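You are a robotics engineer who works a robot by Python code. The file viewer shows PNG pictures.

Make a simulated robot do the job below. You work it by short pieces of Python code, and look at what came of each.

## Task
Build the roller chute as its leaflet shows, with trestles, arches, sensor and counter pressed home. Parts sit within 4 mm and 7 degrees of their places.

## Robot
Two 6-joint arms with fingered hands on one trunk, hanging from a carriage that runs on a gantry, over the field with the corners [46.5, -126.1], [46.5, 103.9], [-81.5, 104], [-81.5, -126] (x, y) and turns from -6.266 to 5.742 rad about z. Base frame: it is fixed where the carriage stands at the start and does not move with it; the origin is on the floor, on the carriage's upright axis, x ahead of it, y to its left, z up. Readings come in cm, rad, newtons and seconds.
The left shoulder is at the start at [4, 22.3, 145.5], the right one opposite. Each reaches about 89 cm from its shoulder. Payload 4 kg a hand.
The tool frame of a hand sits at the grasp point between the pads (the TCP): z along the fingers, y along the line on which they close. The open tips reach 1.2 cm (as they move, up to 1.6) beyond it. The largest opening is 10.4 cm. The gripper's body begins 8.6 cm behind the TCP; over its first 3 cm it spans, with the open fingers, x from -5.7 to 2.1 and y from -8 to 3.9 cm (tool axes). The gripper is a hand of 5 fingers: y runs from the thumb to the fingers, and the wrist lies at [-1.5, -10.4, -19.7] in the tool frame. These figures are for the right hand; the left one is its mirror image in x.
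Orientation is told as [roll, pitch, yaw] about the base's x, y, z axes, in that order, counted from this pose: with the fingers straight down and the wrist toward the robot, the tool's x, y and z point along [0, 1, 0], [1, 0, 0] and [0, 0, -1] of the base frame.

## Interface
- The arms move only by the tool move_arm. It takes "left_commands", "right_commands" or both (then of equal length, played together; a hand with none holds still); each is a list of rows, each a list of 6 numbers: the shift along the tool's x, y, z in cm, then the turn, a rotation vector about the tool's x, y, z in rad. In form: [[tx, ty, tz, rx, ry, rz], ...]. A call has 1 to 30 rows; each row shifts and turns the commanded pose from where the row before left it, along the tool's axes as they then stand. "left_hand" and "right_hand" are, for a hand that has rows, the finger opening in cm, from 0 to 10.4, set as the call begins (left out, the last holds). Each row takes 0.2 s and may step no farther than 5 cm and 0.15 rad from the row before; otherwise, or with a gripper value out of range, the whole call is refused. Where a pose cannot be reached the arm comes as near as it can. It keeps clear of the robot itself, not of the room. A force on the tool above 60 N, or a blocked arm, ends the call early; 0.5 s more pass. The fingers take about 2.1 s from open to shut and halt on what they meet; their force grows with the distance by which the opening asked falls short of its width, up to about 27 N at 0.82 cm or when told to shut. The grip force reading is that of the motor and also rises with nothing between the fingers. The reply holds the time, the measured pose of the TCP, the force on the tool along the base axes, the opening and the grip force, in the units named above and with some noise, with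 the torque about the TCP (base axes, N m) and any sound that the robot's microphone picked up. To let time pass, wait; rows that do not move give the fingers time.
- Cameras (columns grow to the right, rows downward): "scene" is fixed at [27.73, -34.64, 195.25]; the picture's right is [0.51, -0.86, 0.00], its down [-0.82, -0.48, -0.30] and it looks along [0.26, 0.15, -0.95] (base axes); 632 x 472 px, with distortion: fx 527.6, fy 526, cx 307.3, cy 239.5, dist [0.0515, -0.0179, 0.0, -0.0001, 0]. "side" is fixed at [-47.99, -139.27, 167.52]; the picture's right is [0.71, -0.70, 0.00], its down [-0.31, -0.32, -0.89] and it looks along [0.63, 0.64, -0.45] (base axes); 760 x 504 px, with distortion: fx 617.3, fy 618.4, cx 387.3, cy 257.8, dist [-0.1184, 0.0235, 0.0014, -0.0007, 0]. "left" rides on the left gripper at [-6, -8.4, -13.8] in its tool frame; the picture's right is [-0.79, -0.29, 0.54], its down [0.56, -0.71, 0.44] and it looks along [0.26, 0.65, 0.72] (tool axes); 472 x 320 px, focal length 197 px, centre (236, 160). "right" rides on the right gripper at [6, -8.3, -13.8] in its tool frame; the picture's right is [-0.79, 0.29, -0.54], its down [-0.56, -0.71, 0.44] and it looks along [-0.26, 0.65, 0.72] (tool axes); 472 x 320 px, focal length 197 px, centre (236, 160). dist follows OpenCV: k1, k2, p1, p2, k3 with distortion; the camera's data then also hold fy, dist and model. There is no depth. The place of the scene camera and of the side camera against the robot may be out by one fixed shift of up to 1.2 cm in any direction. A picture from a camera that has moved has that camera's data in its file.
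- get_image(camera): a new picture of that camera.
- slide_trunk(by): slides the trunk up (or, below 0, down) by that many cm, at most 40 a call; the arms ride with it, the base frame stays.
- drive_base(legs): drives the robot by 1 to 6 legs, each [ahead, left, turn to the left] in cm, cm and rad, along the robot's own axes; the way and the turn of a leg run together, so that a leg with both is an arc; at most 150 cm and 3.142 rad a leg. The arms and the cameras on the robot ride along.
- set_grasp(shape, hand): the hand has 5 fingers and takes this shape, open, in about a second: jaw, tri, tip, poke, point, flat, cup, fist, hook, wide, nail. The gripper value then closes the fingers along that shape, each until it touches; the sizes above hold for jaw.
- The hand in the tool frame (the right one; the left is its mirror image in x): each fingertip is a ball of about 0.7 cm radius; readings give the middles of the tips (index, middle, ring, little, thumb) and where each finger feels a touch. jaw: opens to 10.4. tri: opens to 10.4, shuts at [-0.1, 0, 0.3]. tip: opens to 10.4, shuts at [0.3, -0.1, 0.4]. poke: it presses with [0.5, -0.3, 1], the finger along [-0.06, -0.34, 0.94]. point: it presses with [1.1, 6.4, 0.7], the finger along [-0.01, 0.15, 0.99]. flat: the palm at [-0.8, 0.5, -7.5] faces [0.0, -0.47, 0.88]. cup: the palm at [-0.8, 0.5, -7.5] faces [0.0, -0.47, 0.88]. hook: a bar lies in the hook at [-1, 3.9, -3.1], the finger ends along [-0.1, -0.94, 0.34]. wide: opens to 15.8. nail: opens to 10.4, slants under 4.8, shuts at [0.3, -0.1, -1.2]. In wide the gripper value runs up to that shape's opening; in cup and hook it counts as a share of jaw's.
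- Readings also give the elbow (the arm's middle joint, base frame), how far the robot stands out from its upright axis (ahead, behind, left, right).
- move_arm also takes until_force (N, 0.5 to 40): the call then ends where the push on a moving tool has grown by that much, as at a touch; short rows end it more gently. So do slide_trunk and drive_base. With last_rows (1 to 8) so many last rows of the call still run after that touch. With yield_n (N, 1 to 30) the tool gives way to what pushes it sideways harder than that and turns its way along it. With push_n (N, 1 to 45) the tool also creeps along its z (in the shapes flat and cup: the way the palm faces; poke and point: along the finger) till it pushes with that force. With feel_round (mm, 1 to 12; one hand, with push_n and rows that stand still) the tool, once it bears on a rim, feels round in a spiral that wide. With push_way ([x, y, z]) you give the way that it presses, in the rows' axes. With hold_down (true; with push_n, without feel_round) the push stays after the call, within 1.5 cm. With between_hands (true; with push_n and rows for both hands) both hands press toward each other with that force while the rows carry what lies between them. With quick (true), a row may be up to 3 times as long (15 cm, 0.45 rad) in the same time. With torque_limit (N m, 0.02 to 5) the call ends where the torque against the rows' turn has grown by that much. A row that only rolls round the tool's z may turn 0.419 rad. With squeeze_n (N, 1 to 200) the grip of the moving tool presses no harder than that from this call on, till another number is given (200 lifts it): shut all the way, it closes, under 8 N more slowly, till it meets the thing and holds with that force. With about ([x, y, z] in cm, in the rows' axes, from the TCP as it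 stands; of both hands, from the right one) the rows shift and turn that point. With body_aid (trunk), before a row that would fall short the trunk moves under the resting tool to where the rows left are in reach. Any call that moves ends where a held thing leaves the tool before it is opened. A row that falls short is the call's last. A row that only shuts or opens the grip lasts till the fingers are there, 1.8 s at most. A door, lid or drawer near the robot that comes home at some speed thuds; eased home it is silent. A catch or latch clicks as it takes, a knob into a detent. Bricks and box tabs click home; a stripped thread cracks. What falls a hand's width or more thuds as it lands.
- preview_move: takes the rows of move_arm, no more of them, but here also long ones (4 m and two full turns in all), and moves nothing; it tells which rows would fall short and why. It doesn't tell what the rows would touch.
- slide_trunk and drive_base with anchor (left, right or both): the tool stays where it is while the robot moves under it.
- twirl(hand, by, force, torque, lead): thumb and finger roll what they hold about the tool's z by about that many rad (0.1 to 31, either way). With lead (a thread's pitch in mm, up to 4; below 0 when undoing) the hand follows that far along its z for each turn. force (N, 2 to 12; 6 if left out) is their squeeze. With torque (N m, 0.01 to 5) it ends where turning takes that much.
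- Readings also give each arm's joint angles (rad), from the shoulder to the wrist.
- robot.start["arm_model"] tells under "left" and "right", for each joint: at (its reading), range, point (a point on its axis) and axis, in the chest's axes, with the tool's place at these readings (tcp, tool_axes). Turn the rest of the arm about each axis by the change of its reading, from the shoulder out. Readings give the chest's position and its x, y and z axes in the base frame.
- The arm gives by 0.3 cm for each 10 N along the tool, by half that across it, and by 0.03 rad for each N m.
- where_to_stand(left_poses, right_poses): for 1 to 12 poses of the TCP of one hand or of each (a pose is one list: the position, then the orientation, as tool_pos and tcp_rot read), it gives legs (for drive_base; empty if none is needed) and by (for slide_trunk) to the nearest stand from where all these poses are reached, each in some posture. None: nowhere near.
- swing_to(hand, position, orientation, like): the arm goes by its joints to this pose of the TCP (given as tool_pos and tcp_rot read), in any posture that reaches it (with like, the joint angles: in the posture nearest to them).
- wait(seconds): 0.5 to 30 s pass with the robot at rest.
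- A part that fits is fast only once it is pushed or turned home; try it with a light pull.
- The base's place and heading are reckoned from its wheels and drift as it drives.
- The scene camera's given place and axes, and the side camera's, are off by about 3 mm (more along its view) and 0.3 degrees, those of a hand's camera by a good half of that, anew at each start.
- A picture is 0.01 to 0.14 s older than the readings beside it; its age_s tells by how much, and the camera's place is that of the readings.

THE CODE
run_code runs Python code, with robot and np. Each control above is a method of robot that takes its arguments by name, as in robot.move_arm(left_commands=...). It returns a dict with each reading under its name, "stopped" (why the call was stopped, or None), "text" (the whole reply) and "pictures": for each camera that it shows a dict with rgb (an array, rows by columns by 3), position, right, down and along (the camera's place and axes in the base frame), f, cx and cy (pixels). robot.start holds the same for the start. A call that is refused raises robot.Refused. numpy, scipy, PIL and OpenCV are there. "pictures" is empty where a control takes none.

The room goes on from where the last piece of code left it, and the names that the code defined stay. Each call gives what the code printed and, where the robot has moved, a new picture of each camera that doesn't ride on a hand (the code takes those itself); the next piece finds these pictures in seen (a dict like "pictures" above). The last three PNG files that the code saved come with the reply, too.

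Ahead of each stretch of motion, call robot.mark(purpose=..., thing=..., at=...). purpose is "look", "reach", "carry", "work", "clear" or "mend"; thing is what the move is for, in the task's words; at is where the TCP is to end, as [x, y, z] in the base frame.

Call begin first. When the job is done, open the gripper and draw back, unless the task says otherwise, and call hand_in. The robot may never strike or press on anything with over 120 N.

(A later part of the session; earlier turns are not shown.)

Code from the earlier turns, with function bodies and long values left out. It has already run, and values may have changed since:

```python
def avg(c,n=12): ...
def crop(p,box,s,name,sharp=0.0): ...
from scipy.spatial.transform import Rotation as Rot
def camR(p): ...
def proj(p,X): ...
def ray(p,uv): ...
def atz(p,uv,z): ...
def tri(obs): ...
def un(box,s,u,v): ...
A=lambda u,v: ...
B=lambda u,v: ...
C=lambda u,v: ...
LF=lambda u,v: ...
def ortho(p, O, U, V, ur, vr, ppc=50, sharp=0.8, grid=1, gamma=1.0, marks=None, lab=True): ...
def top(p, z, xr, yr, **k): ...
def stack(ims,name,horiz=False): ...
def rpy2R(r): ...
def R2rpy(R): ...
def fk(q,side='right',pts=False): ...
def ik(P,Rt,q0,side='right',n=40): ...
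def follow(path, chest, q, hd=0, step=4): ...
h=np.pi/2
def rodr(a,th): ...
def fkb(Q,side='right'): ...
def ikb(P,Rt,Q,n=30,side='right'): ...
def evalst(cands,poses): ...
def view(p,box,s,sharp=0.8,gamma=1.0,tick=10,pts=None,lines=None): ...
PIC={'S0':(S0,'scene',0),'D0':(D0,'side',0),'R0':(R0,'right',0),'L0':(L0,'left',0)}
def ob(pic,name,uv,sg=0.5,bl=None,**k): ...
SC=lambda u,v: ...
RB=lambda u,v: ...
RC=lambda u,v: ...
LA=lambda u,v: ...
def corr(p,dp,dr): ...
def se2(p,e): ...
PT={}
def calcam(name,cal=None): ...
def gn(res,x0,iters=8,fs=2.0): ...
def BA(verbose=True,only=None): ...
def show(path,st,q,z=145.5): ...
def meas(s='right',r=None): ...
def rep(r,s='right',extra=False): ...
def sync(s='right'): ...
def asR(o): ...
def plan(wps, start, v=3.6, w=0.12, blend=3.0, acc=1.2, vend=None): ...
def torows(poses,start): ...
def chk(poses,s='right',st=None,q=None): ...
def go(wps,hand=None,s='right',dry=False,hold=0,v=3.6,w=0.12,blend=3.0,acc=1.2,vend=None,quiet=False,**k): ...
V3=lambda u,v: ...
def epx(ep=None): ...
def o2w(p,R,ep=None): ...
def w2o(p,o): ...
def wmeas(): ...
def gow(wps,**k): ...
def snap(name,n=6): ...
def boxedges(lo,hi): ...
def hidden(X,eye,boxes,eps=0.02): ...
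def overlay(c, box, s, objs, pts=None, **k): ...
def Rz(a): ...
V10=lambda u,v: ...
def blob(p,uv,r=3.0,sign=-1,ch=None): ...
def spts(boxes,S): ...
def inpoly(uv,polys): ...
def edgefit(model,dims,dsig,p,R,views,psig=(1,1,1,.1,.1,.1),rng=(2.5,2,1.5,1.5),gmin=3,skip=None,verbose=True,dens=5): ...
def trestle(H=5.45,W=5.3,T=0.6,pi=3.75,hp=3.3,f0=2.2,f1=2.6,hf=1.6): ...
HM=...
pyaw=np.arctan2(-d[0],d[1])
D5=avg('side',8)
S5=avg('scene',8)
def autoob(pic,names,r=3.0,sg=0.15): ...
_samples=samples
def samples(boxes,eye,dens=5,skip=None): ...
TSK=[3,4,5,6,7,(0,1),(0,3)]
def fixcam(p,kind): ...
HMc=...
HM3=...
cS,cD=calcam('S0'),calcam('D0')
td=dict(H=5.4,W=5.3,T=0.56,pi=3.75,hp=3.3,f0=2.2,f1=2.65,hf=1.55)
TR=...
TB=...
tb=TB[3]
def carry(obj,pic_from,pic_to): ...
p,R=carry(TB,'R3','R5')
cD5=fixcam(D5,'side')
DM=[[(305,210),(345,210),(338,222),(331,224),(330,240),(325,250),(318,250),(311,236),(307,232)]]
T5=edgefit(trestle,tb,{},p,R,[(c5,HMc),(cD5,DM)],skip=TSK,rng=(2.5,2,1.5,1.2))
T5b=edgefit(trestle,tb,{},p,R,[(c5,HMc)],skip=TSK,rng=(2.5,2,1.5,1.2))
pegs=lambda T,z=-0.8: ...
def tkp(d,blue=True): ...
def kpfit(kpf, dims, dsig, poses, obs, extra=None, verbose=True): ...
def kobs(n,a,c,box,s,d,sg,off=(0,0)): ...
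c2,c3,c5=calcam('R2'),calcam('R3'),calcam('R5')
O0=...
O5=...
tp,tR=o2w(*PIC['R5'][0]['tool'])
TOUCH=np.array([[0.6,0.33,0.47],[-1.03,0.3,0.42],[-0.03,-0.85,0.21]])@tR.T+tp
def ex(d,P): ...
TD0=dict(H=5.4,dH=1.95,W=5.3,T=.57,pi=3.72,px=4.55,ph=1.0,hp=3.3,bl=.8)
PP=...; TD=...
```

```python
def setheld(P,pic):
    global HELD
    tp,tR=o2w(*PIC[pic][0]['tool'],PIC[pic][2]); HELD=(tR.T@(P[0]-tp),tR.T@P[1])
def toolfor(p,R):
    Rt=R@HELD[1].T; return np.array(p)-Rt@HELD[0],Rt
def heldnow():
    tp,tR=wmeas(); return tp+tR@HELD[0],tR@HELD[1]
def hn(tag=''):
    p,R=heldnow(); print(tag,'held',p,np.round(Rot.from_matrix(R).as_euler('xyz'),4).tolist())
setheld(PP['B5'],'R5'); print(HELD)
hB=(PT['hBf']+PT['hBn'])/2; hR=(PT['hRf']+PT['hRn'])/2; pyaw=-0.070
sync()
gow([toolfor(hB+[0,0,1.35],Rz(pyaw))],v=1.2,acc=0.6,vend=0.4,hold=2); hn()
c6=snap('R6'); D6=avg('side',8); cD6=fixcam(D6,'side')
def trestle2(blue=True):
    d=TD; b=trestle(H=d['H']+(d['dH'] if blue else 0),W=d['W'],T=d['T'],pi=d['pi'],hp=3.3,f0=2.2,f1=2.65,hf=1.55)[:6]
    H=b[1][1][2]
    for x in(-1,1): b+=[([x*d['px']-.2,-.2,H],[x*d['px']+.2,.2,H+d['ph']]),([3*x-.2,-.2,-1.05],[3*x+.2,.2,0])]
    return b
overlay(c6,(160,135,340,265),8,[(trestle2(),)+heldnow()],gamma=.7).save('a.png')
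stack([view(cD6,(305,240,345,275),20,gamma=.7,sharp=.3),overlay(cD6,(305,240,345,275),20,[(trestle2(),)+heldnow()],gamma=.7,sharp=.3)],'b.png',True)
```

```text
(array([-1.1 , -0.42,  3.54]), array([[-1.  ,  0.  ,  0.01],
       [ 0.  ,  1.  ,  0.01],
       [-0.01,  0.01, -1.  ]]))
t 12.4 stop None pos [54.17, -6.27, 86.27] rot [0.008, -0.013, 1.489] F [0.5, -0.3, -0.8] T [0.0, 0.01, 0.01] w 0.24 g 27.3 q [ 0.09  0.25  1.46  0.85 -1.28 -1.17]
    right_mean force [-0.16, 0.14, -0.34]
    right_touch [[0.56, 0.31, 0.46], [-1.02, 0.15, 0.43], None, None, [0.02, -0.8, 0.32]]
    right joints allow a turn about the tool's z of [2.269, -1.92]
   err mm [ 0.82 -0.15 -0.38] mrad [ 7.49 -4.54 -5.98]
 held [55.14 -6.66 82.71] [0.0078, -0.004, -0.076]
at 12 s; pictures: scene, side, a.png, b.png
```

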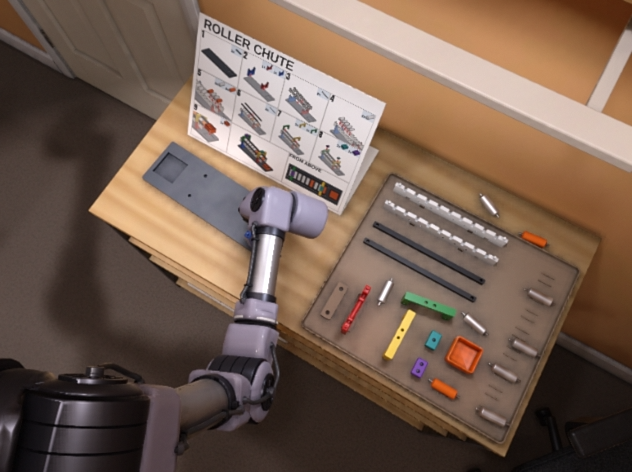

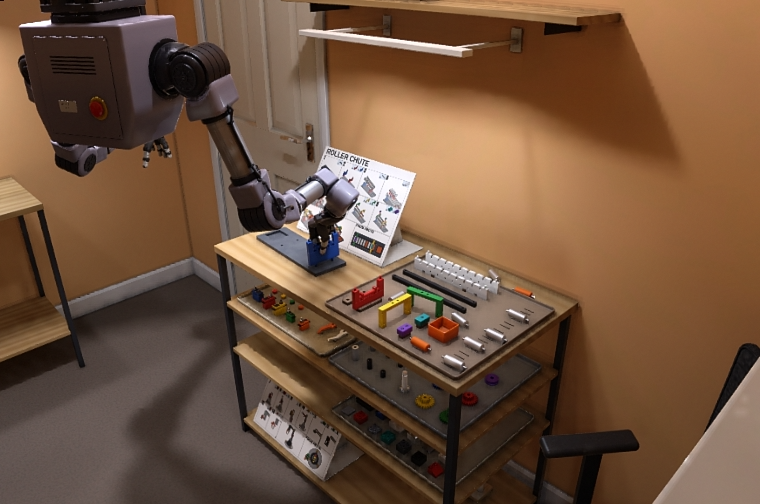

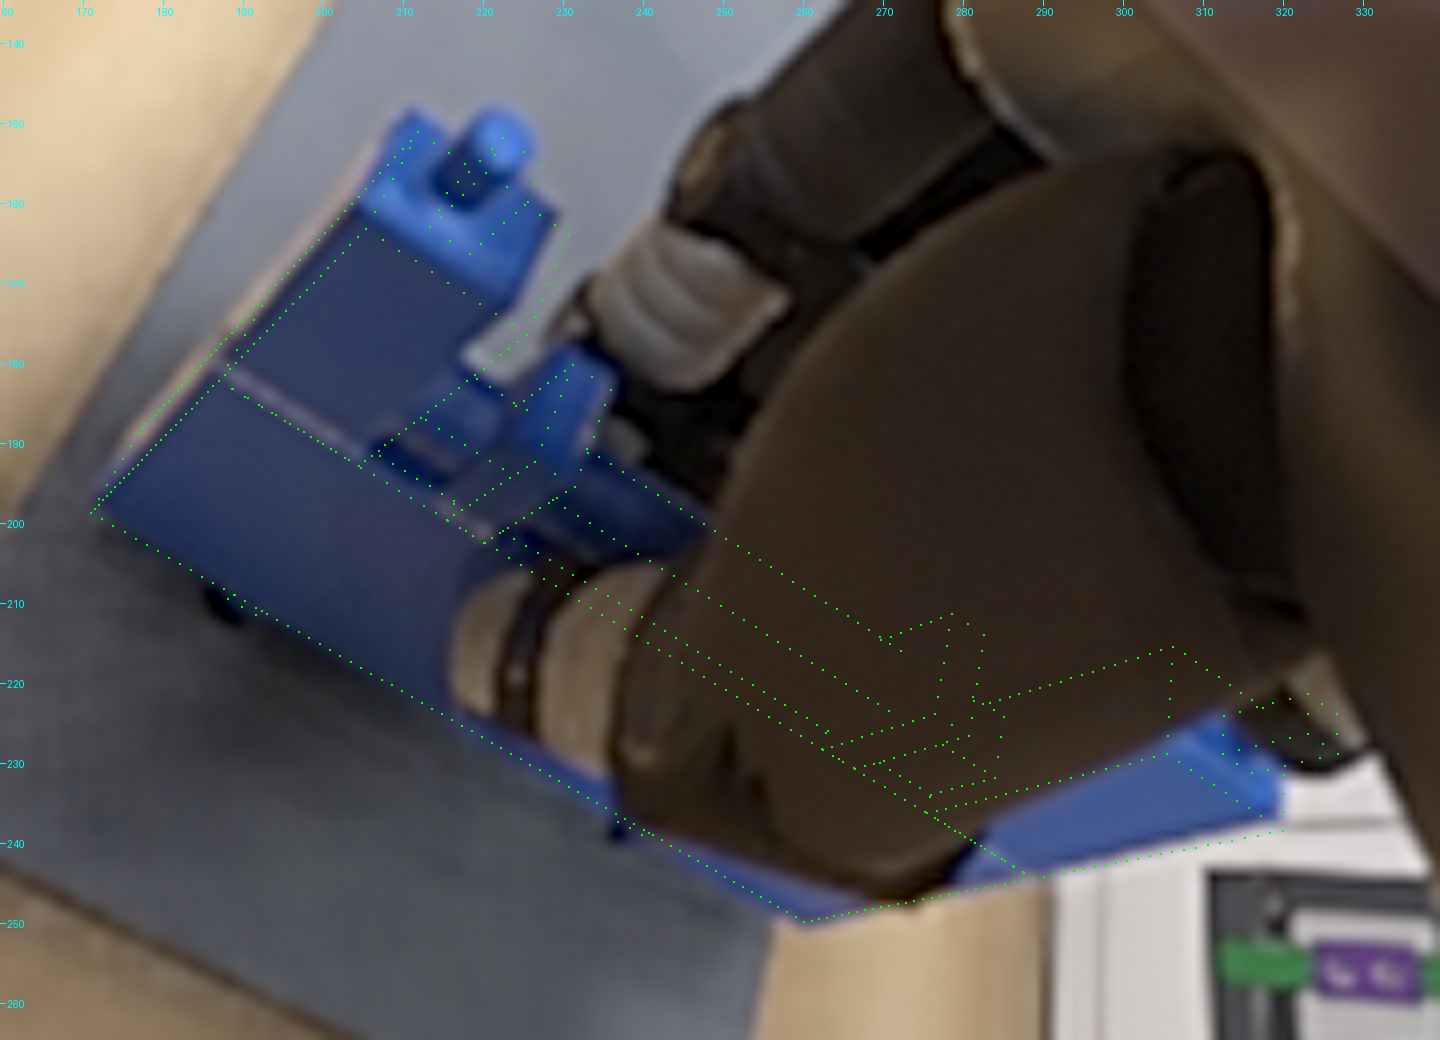

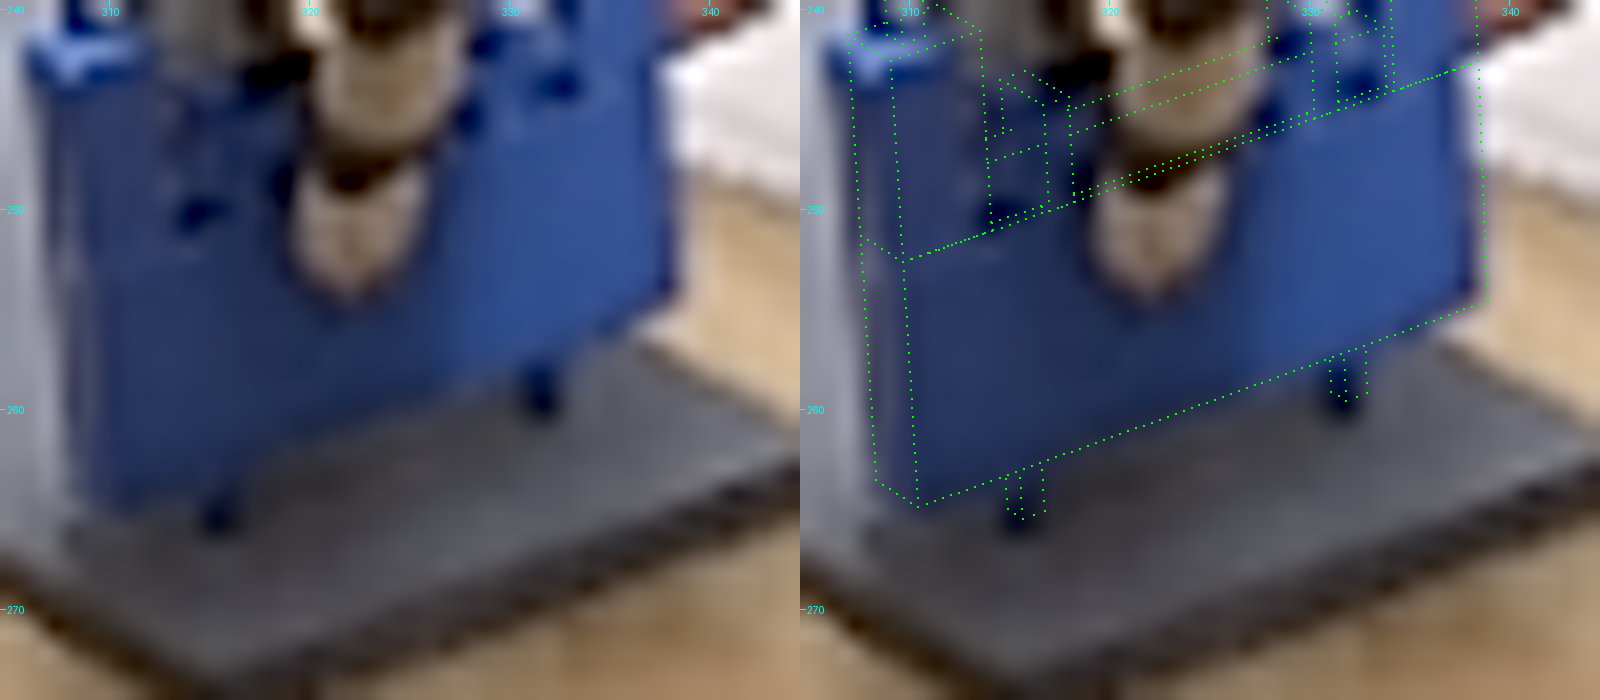

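```python
autoob('R6',['hRn'],None)
c6=calcam('R6')
O6=kobs('B',1,c6,(160,135),8,dict(pegN=(500,142),BL=(411,105),FL=(352,208),FR=(512,308),BR=(561,214),FLb=(90,503),FRb=(808,925),fFR=(1282,822),seam=(212,362)),.35)
O6+=kobs('B',1,cD6,(305,240),20,dict(cN=(80,50),FRb=(678,298),bN=(222,500),bF=(540,385)),.3)
d,P6=kpfit(tkp,TD,{},{'B':heldnow()+([.1,.1,.1,.03,.03,.03],)},O6)
print(pegs((0,)+P6['B'],-1.0),PT['hBn'],PT['hBf'])
print(proj(c6,[PT['hBn'],PT['hBf']]),proj(cD6,[PT['hBn'],PT['hBf']]))
view(c6,(175,195,250,250),16,gamma=.5,pts=proj(c6,[PT['hBn'],PT['hBf']])).save('a.png')
```

```text
R6 hRn pred [240.23 105.96] d [ 0.18 -0.39]
B [55.08 -6.63 82.76] [0.0008, -0.021, -0.0951] sd [0.023, 0.024, 0.03, 0.004, 0.003, 0.003]
B/pegN(0.1,0.1) B/BL(-0.5,0.6) B/FL(0.1,-0.7) B/FR(0.2,0.2) B/BR(-0.4,-0.1) B/FLb(0.1,-0.1) B/FRb(-0.2,-0.1) B/fFR(-0.0,-0.1) B/seam(0.1,0.0) B/cN(0.5,-0.6) B/FRb(0.4,-0.1) B/bN(-0.1,0.1) B/bF(0.4,-0.2) cost 19.8
[[52.12 -6.35 81.7 ]
 [58.09 -6.92 81.82]] [52.04 -6.45 81.4 ] [58.04 -6.89 81.4 ]
[[188.8  209.09]
 [236.68 236.47]] [[315.65 265.9 ]
 [331.8  260.04]]
at 12 s; pictures: a.png
```

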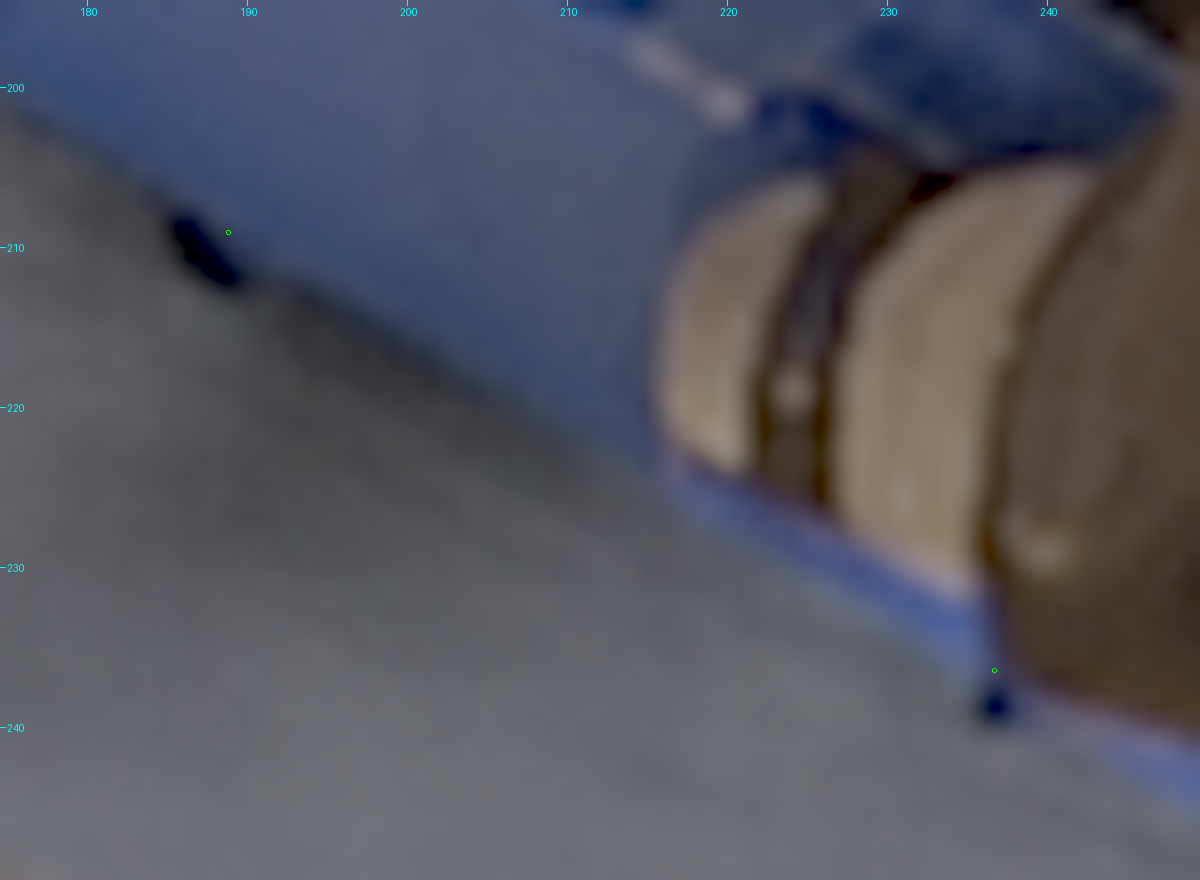

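```python
setheld(P6['B'],'R6')
robot.mark(purpose='work',thing='blue trestle',at=[54.1,-6.25,84.9])
sync()
gow([toolfor(hB+[0,0,1.1],Rz(pyaw-.005)),toolfor(hB+[0,0,-0.3],Rz(pyaw-.005))],v=0.35,acc=0.3,blend=0.1,until_force=6); hn()
c7=snap('R7'); D7=avg('side',8); cD7=fixcam(D7,'side')
view(c7,(160,135,340,265),8,gamma=.7).save('a.png')
view(cD7,(300,225,350,280),18,gamma=.7,sharp=.3).save('b.png')
```

```text
t 14.0 stop stopped in row 5 (right hand): the force on the tool changed by as much as was asked; the commanded pose now lies on the row's line, as far along as the tool got pos [54.24, -6.34, 85.18] rot [0.036, -0.012, 1.514] F [-0.9, -0.5, 0.8] T [0.03, 0.0, 0.05] w 0.26 g 27.0 q [ 0.13  0.24  1.39  0.87 -1.29 -1.22]
    right_touch [[0.59, 0.29, 0.39], [-1.04, 0.2, 0.41], None, None, [0.03, -0.91, 0.27]]
    right joints allow a turn about the tool's z of [4.014, -1.571]
    heard snap
    stopped in row 5 (right hand) the force on the tool changed by as much as was asked; the commanded pose now lies on the row's line, as far along as the tool got
 held [55.07 -6.68 81.64] [-0.0006, 0.007, -0.0698]
at 14 s; pictures: scene, side, a.png, b.png
```

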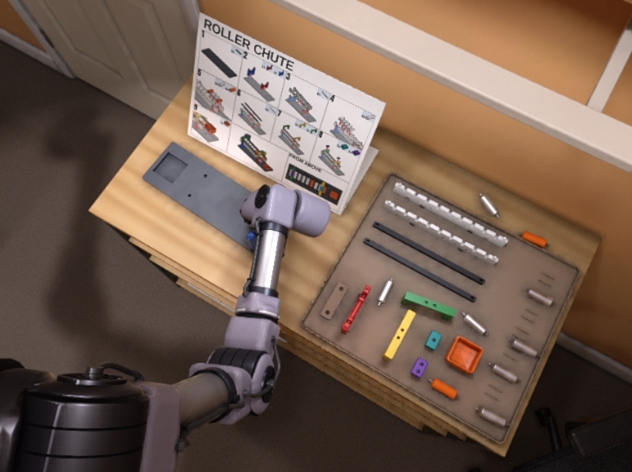

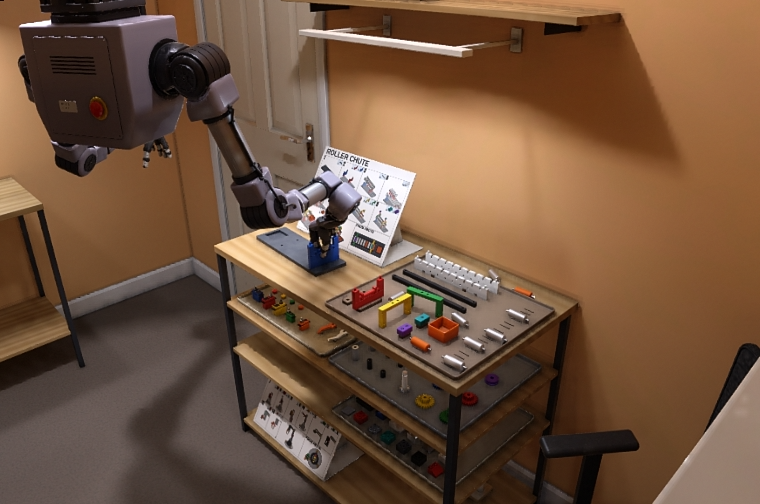

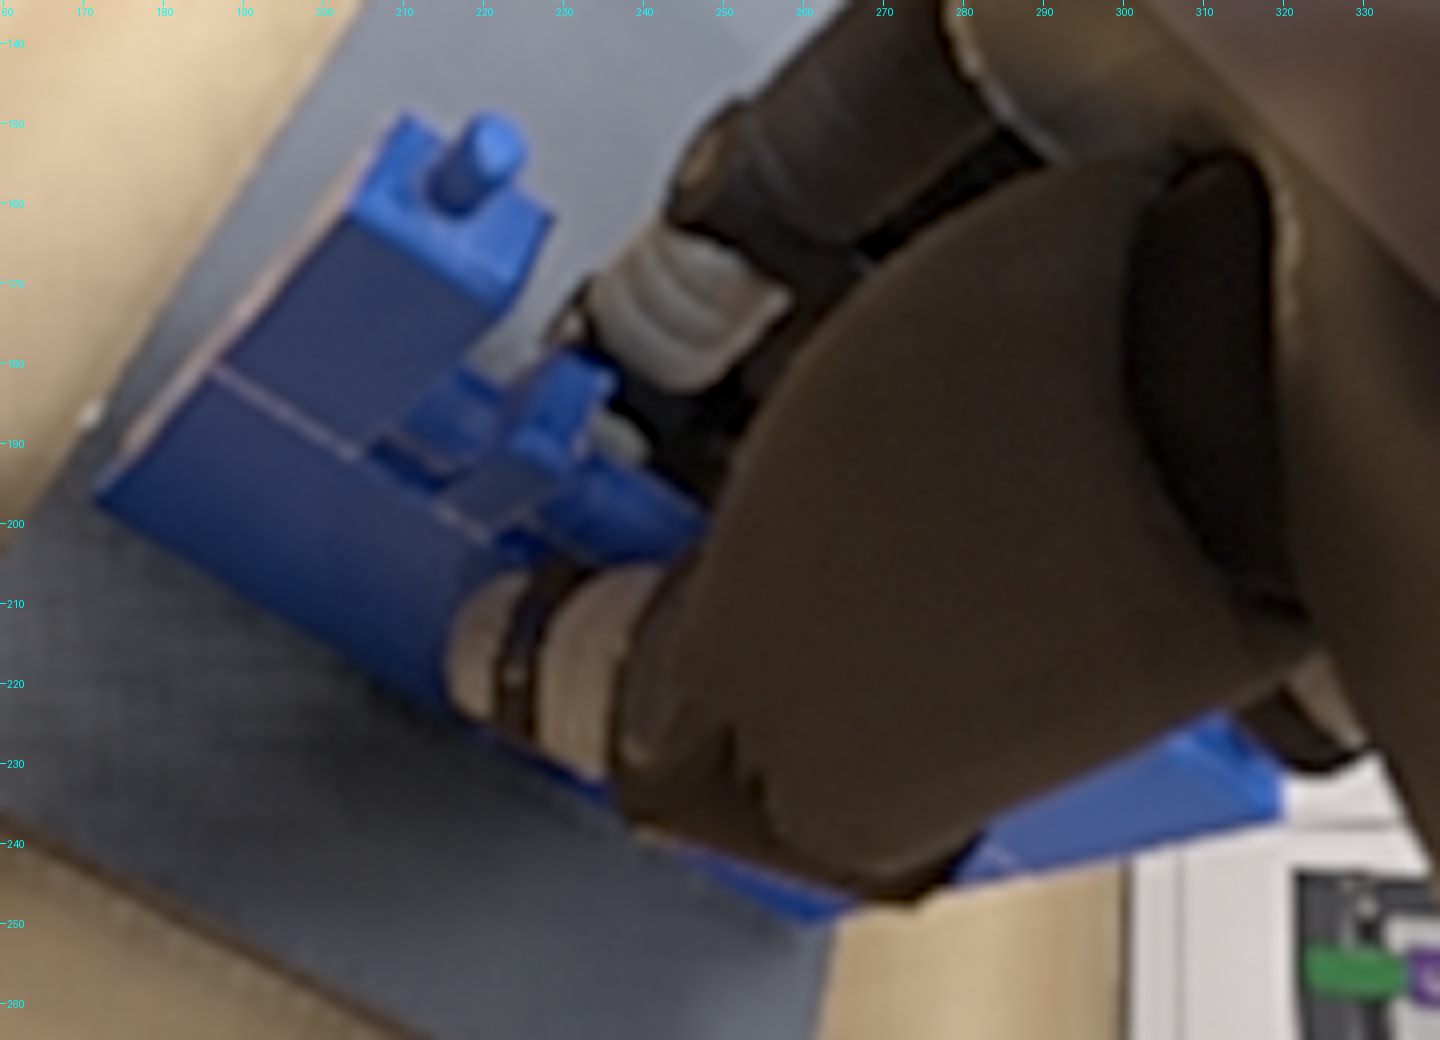

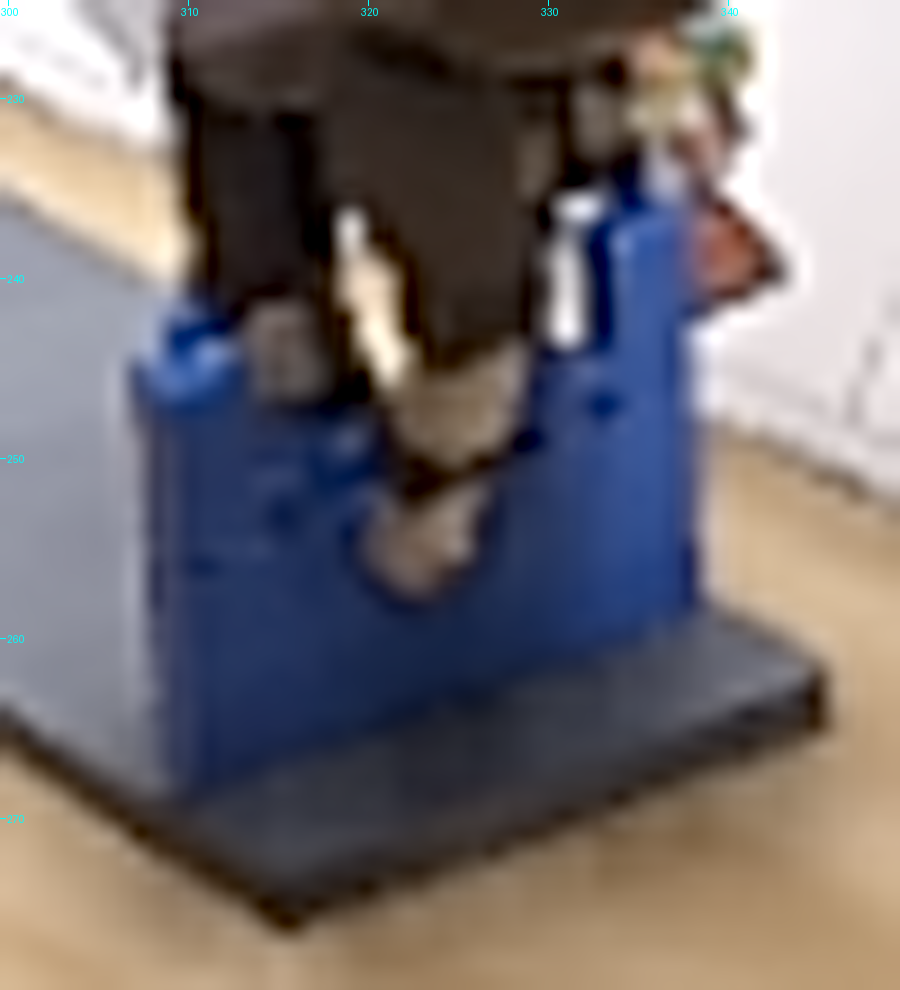

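```python
r=robot.move_arm(right_commands=[[0]*6]*4,push_n=16); rep(r); sync(); hn()
c8=snap('R8'); D8=avg('side',8); cD8=fixcam(D8,'side')
view(c8,(160,135,340,265),8,gamma=.7).save('a.png')
stack([overlay(cD7,(300,225,350,280),15,[(trestle2(),hB,Rz(pyaw))],gamma=.7,sharp=.3),overlay(cD8,(300,225,350,280),15,[(trestle2(),hB,Rz(pyaw))],gamma=.7,sharp=.3)],'b.png',True)
```

```text
t 15.0 stop None pos [54.27, -6.32, 85.15] rot [0.032, -0.013, 1.515] F [-5.0, -1.0, 15.2] T [-0.02, -0.02, 0.01] w 0.27 g 27.0 q [ 0.13  0.24  1.39  0.87 -1.28 -1.22]
    right_mean force [-3.72, -0.77, 12.52]
    right_touch [[0.54, 0.28, 0.37], [-0.95, 0.17, 0.41], None, None, [-0.04, -0.99, 0.3]]
    right joints allow a turn about the tool's z of [4.014, -1.396]
 held [55.11 -6.65 81.61] [0.0004, 0.003, -0.0688]
at 15 s; pictures: scene, side, a.png, b.png
```

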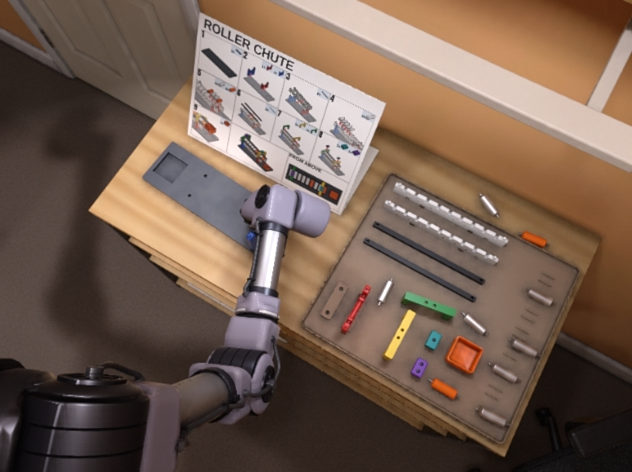

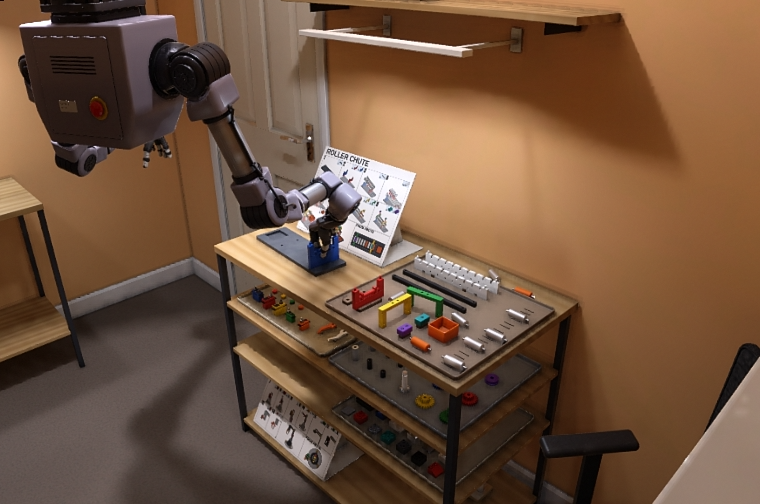

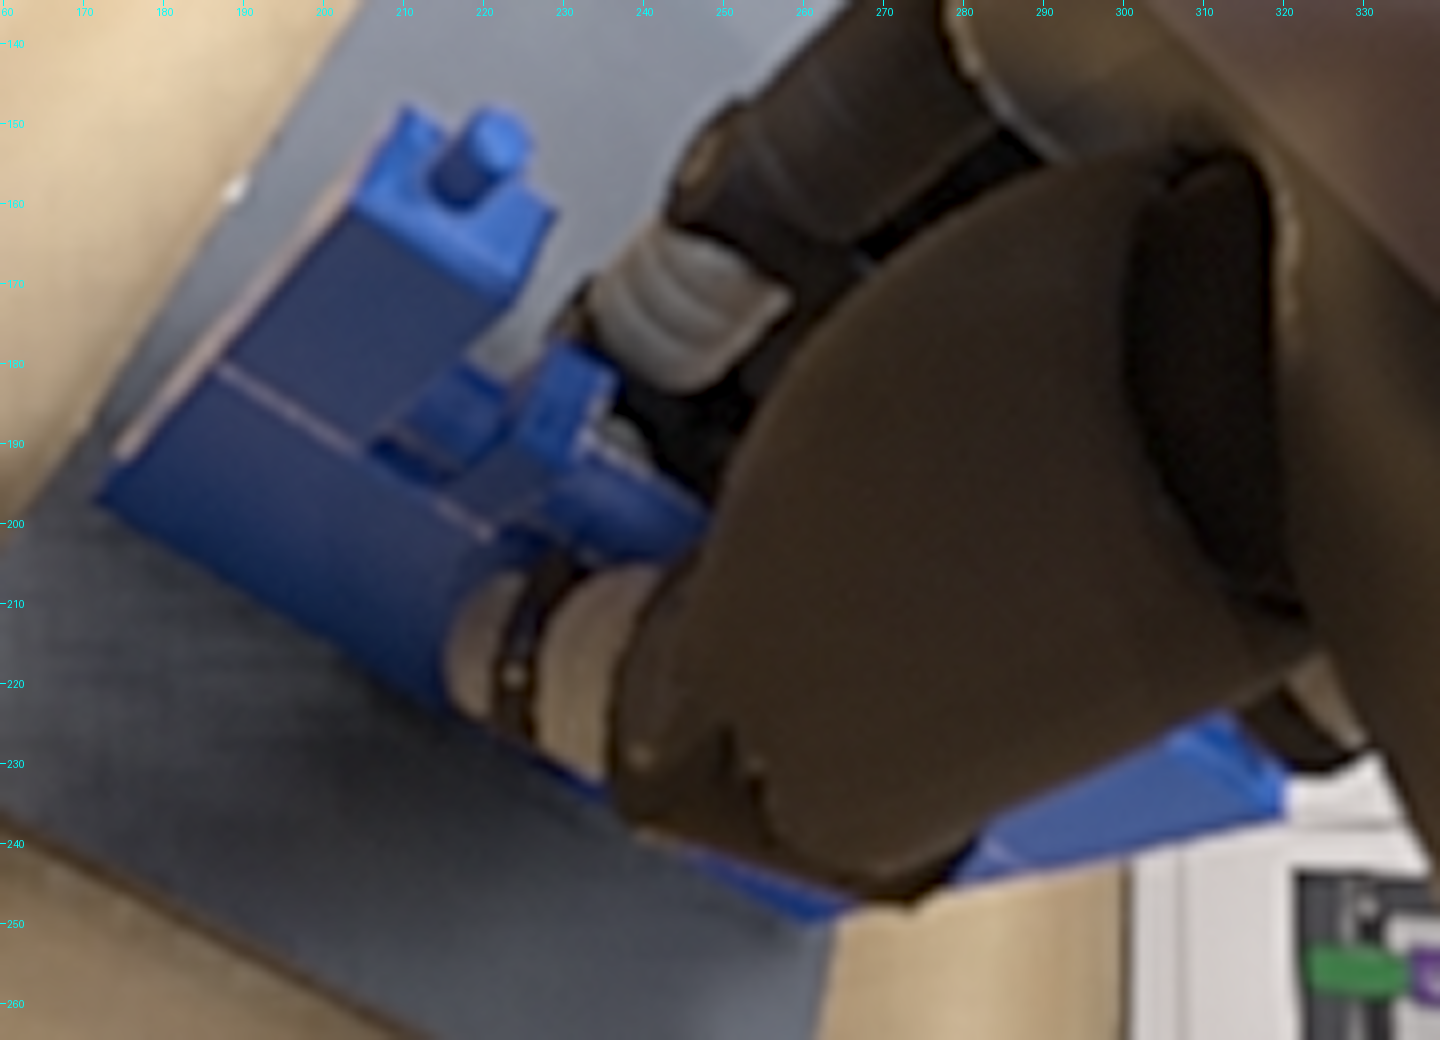

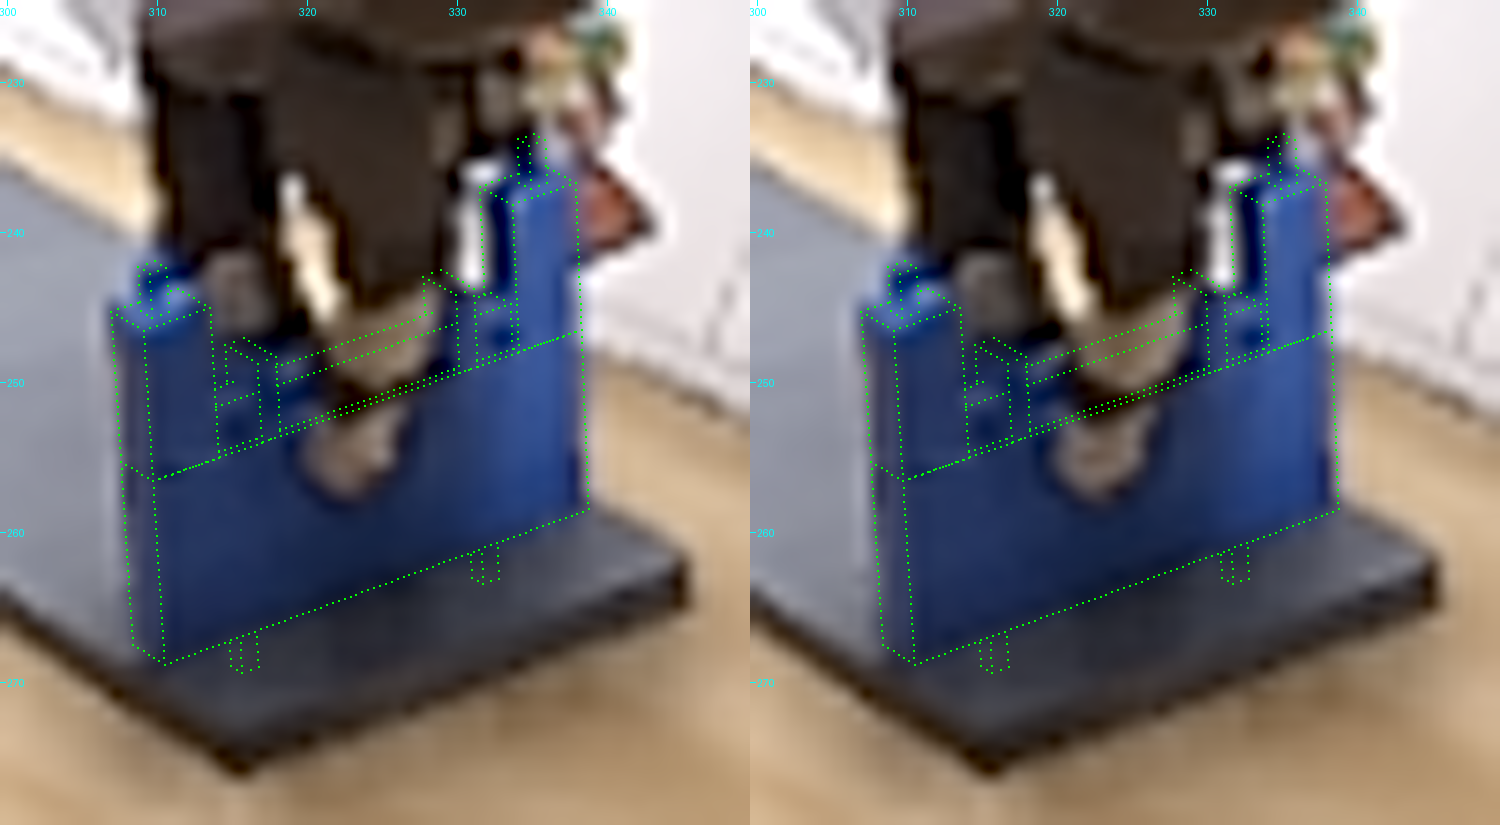

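```python
robot.mark(purpose='clear',thing='blue trestle',at=[54.2,-6.3,92])
p,R=meas()
r=robot.move_arm(right_commands=[[0,0,-0.4,0,0,0],[0]*6,[0]*6],right_hand=3.0); rep(r); sync()
robot.mark(purpose='reach',thing='red trestle',at=[48.0,-32.85,83.25])
pw,Rw=wmeas()
gow([(pw+[0,0,8],Rw),([49.5,-26,93.5],h-.006),([48.0,-32.83,89.3],h-.006)],v=3.6,acc=1.2,vend=0.8,blend=[2.0,3])
c9=snap('R9'); D9=avg('side',8); S9=avg('scene',8)
overlay(c9,(120,130,340,280),6,[(trestle2(False),)+PP['R0']],gamma=.7).save('a.png')
cS9=fixcam(S9,'scene');cD9=fixcam(D9,'side')
stack([overlay(cS9,(235,195,305,265),11,[(trestle2(),hB,Rz(pyaw))],gamma=.7),overlay(cD9,(295,220,355,280),13,[(trestle2(),hB,Rz(pyaw))],gamma=.7)],'b.png',True)
```

```text
t 16.1 stop None pos [54.24, -6.37, 84.78] rot [0.032, -0.013, 1.513] F [0.1, -0.4, 0.9] T [-0.01, -0.1, -0.03] w 2.06 g 0.0 q [ 0.13  0.24  1.38  0.87 -1.28 -1.22]
    right_mean force [-0.06, 0.25, 1.42]
    right_touch [None, None, None, [-4.51, 0.11, -4.28], None]
    right joints allow a turn about the tool's z of [4.014, -1.396]
t 19.1 stop None pos [47.96, -32.94, 89.38] rot [0.004, 0.004, 1.558] F [0.1, -0.1, 0.5] T [0.02, -0.01, 0.01] w 3.2 g 0.0 q [-0.43  1.    1.57  1.72 -0.96 -1.49]
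    right joints allow a turn about the tool's z of [0.698, -1.396]
   err mm [-0.48 -0.61  0.8 ] mrad [-3.96  4.04 -4.31]
at 19 s; pictures: scene, side, a.png, b.png
```

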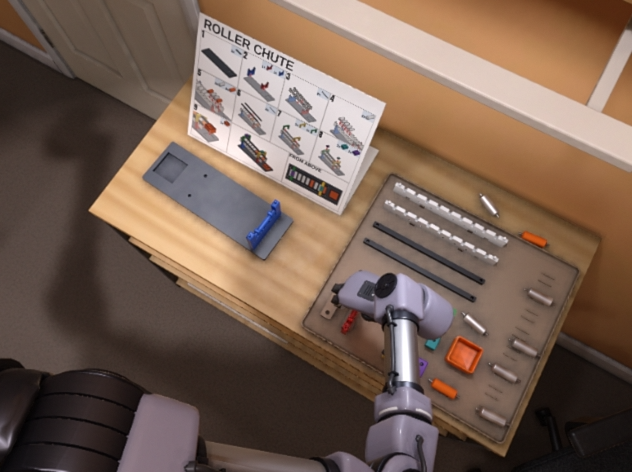

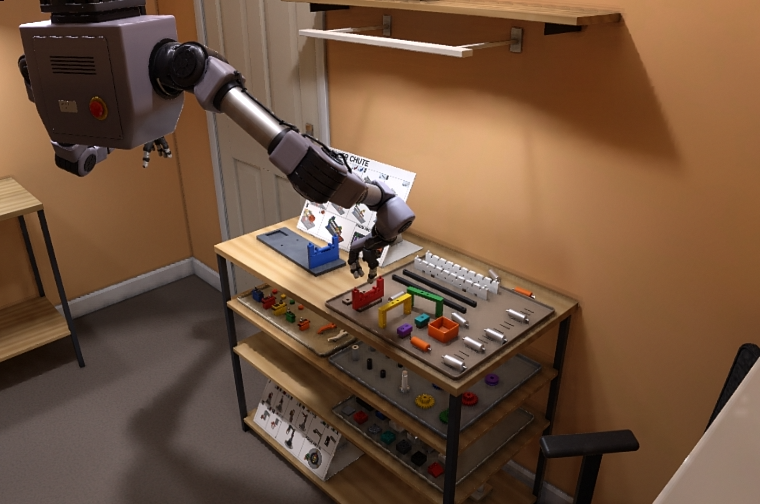

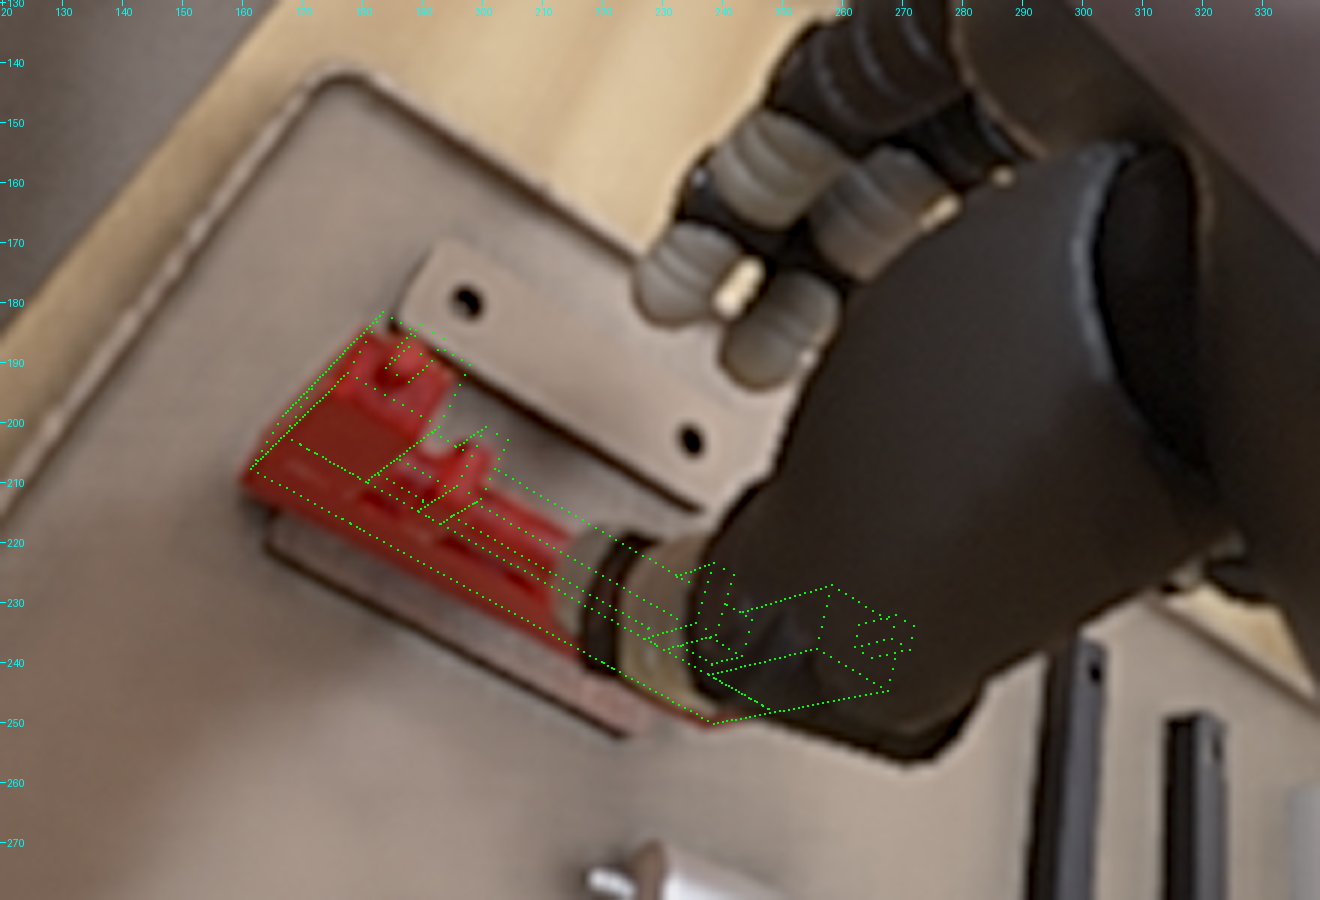

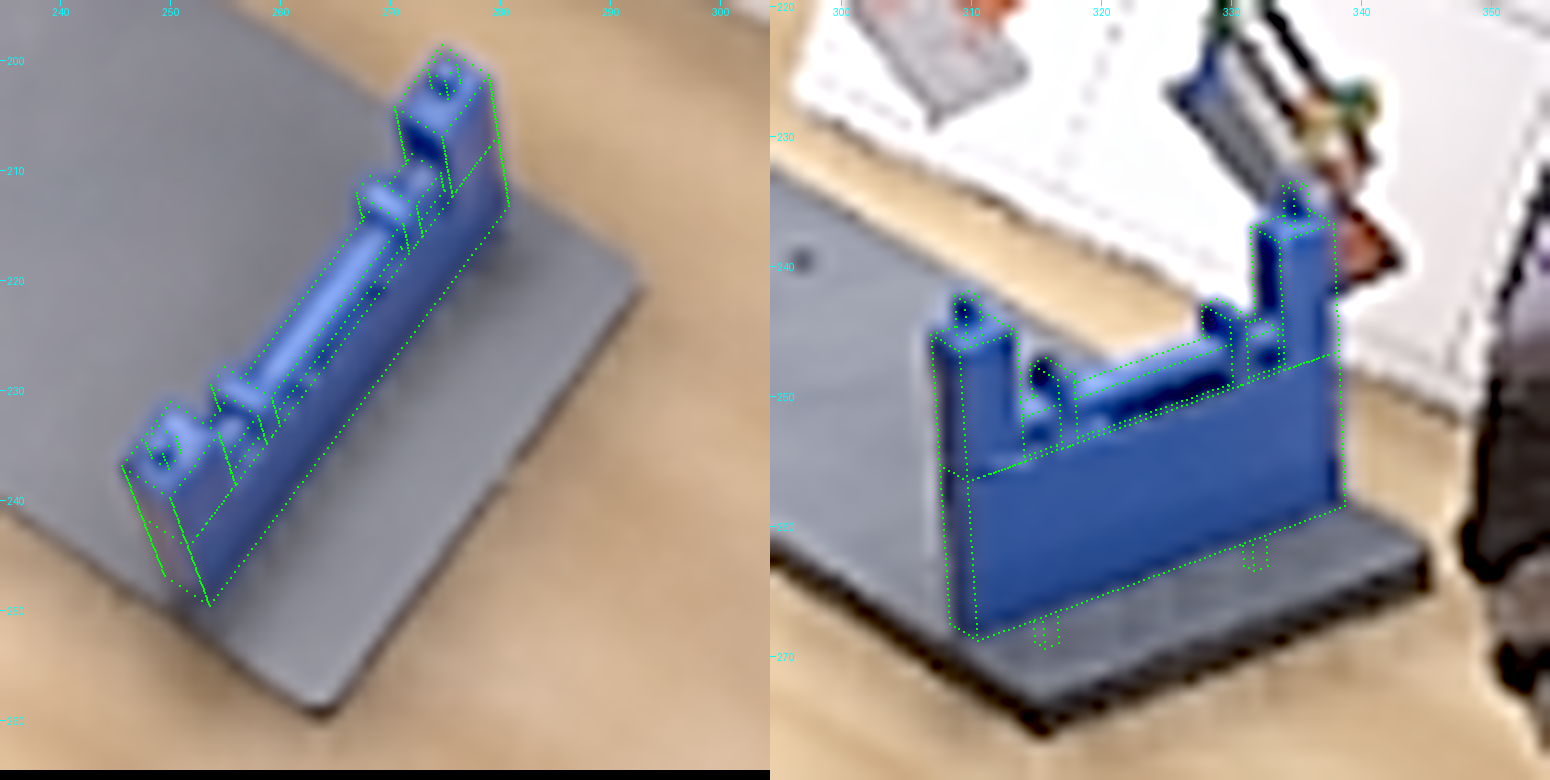

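```python
PIC['S5']=(S5,'scene',0); PIC['D5']=(D5,'side',0)
cS5=calcam('S5'); c9=calcam('R9')
for n,uv in [('kn',un((120,130),6,466,302)),('kf',un((120,130),6,691,440))]:
    u=blob(c9,uv,4.5); X=atz(c9,u,81.45); us=blob(cS5,proj(cS5,X)[0],2.6); print(n,X,atz(cS5,us,81.45))
    ob('R9',n,u,.15); ob('S5',n,us,.12)
stack([overlay(cS,(325,265,385,340),9,[(trestle2(False),)+PP['R0']],gamma=.7),overlay(cS5,(325,265,385,340),9,[(trestle2(False),)+PP['R0']],gamma=.7),overlay(cS9,(325,265,385,340),9,[(trestle2(False),)+PP['R0']],gamma=.7)],'a.png',True)
stack([overlay(cD,(345,265,395,320),10,[(trestle2(False),)+PP['R0']],gamma=.7),overlay(cD5,(345,265,395,320),10,[(trestle2(False),)+PP['R0']],gamma=.7),overlay(cD9,(345,265,395,320),10,[(trestle2(False),)+PP['R0']],gamma=.7)],'b.png',True)
view(c9,(0,0,472,320),3,pts=proj(c9,[PT[n] for n in PT])).save('c.png')
```

```text
kn [ 45.81 -28.3   81.45] [ 45.88 -28.01  81.45]
kf [ 51.78 -28.33  81.45] [ 51.9  -28.02  81.45]
at 19 s; pictures: a.png, b.png, c.png
```

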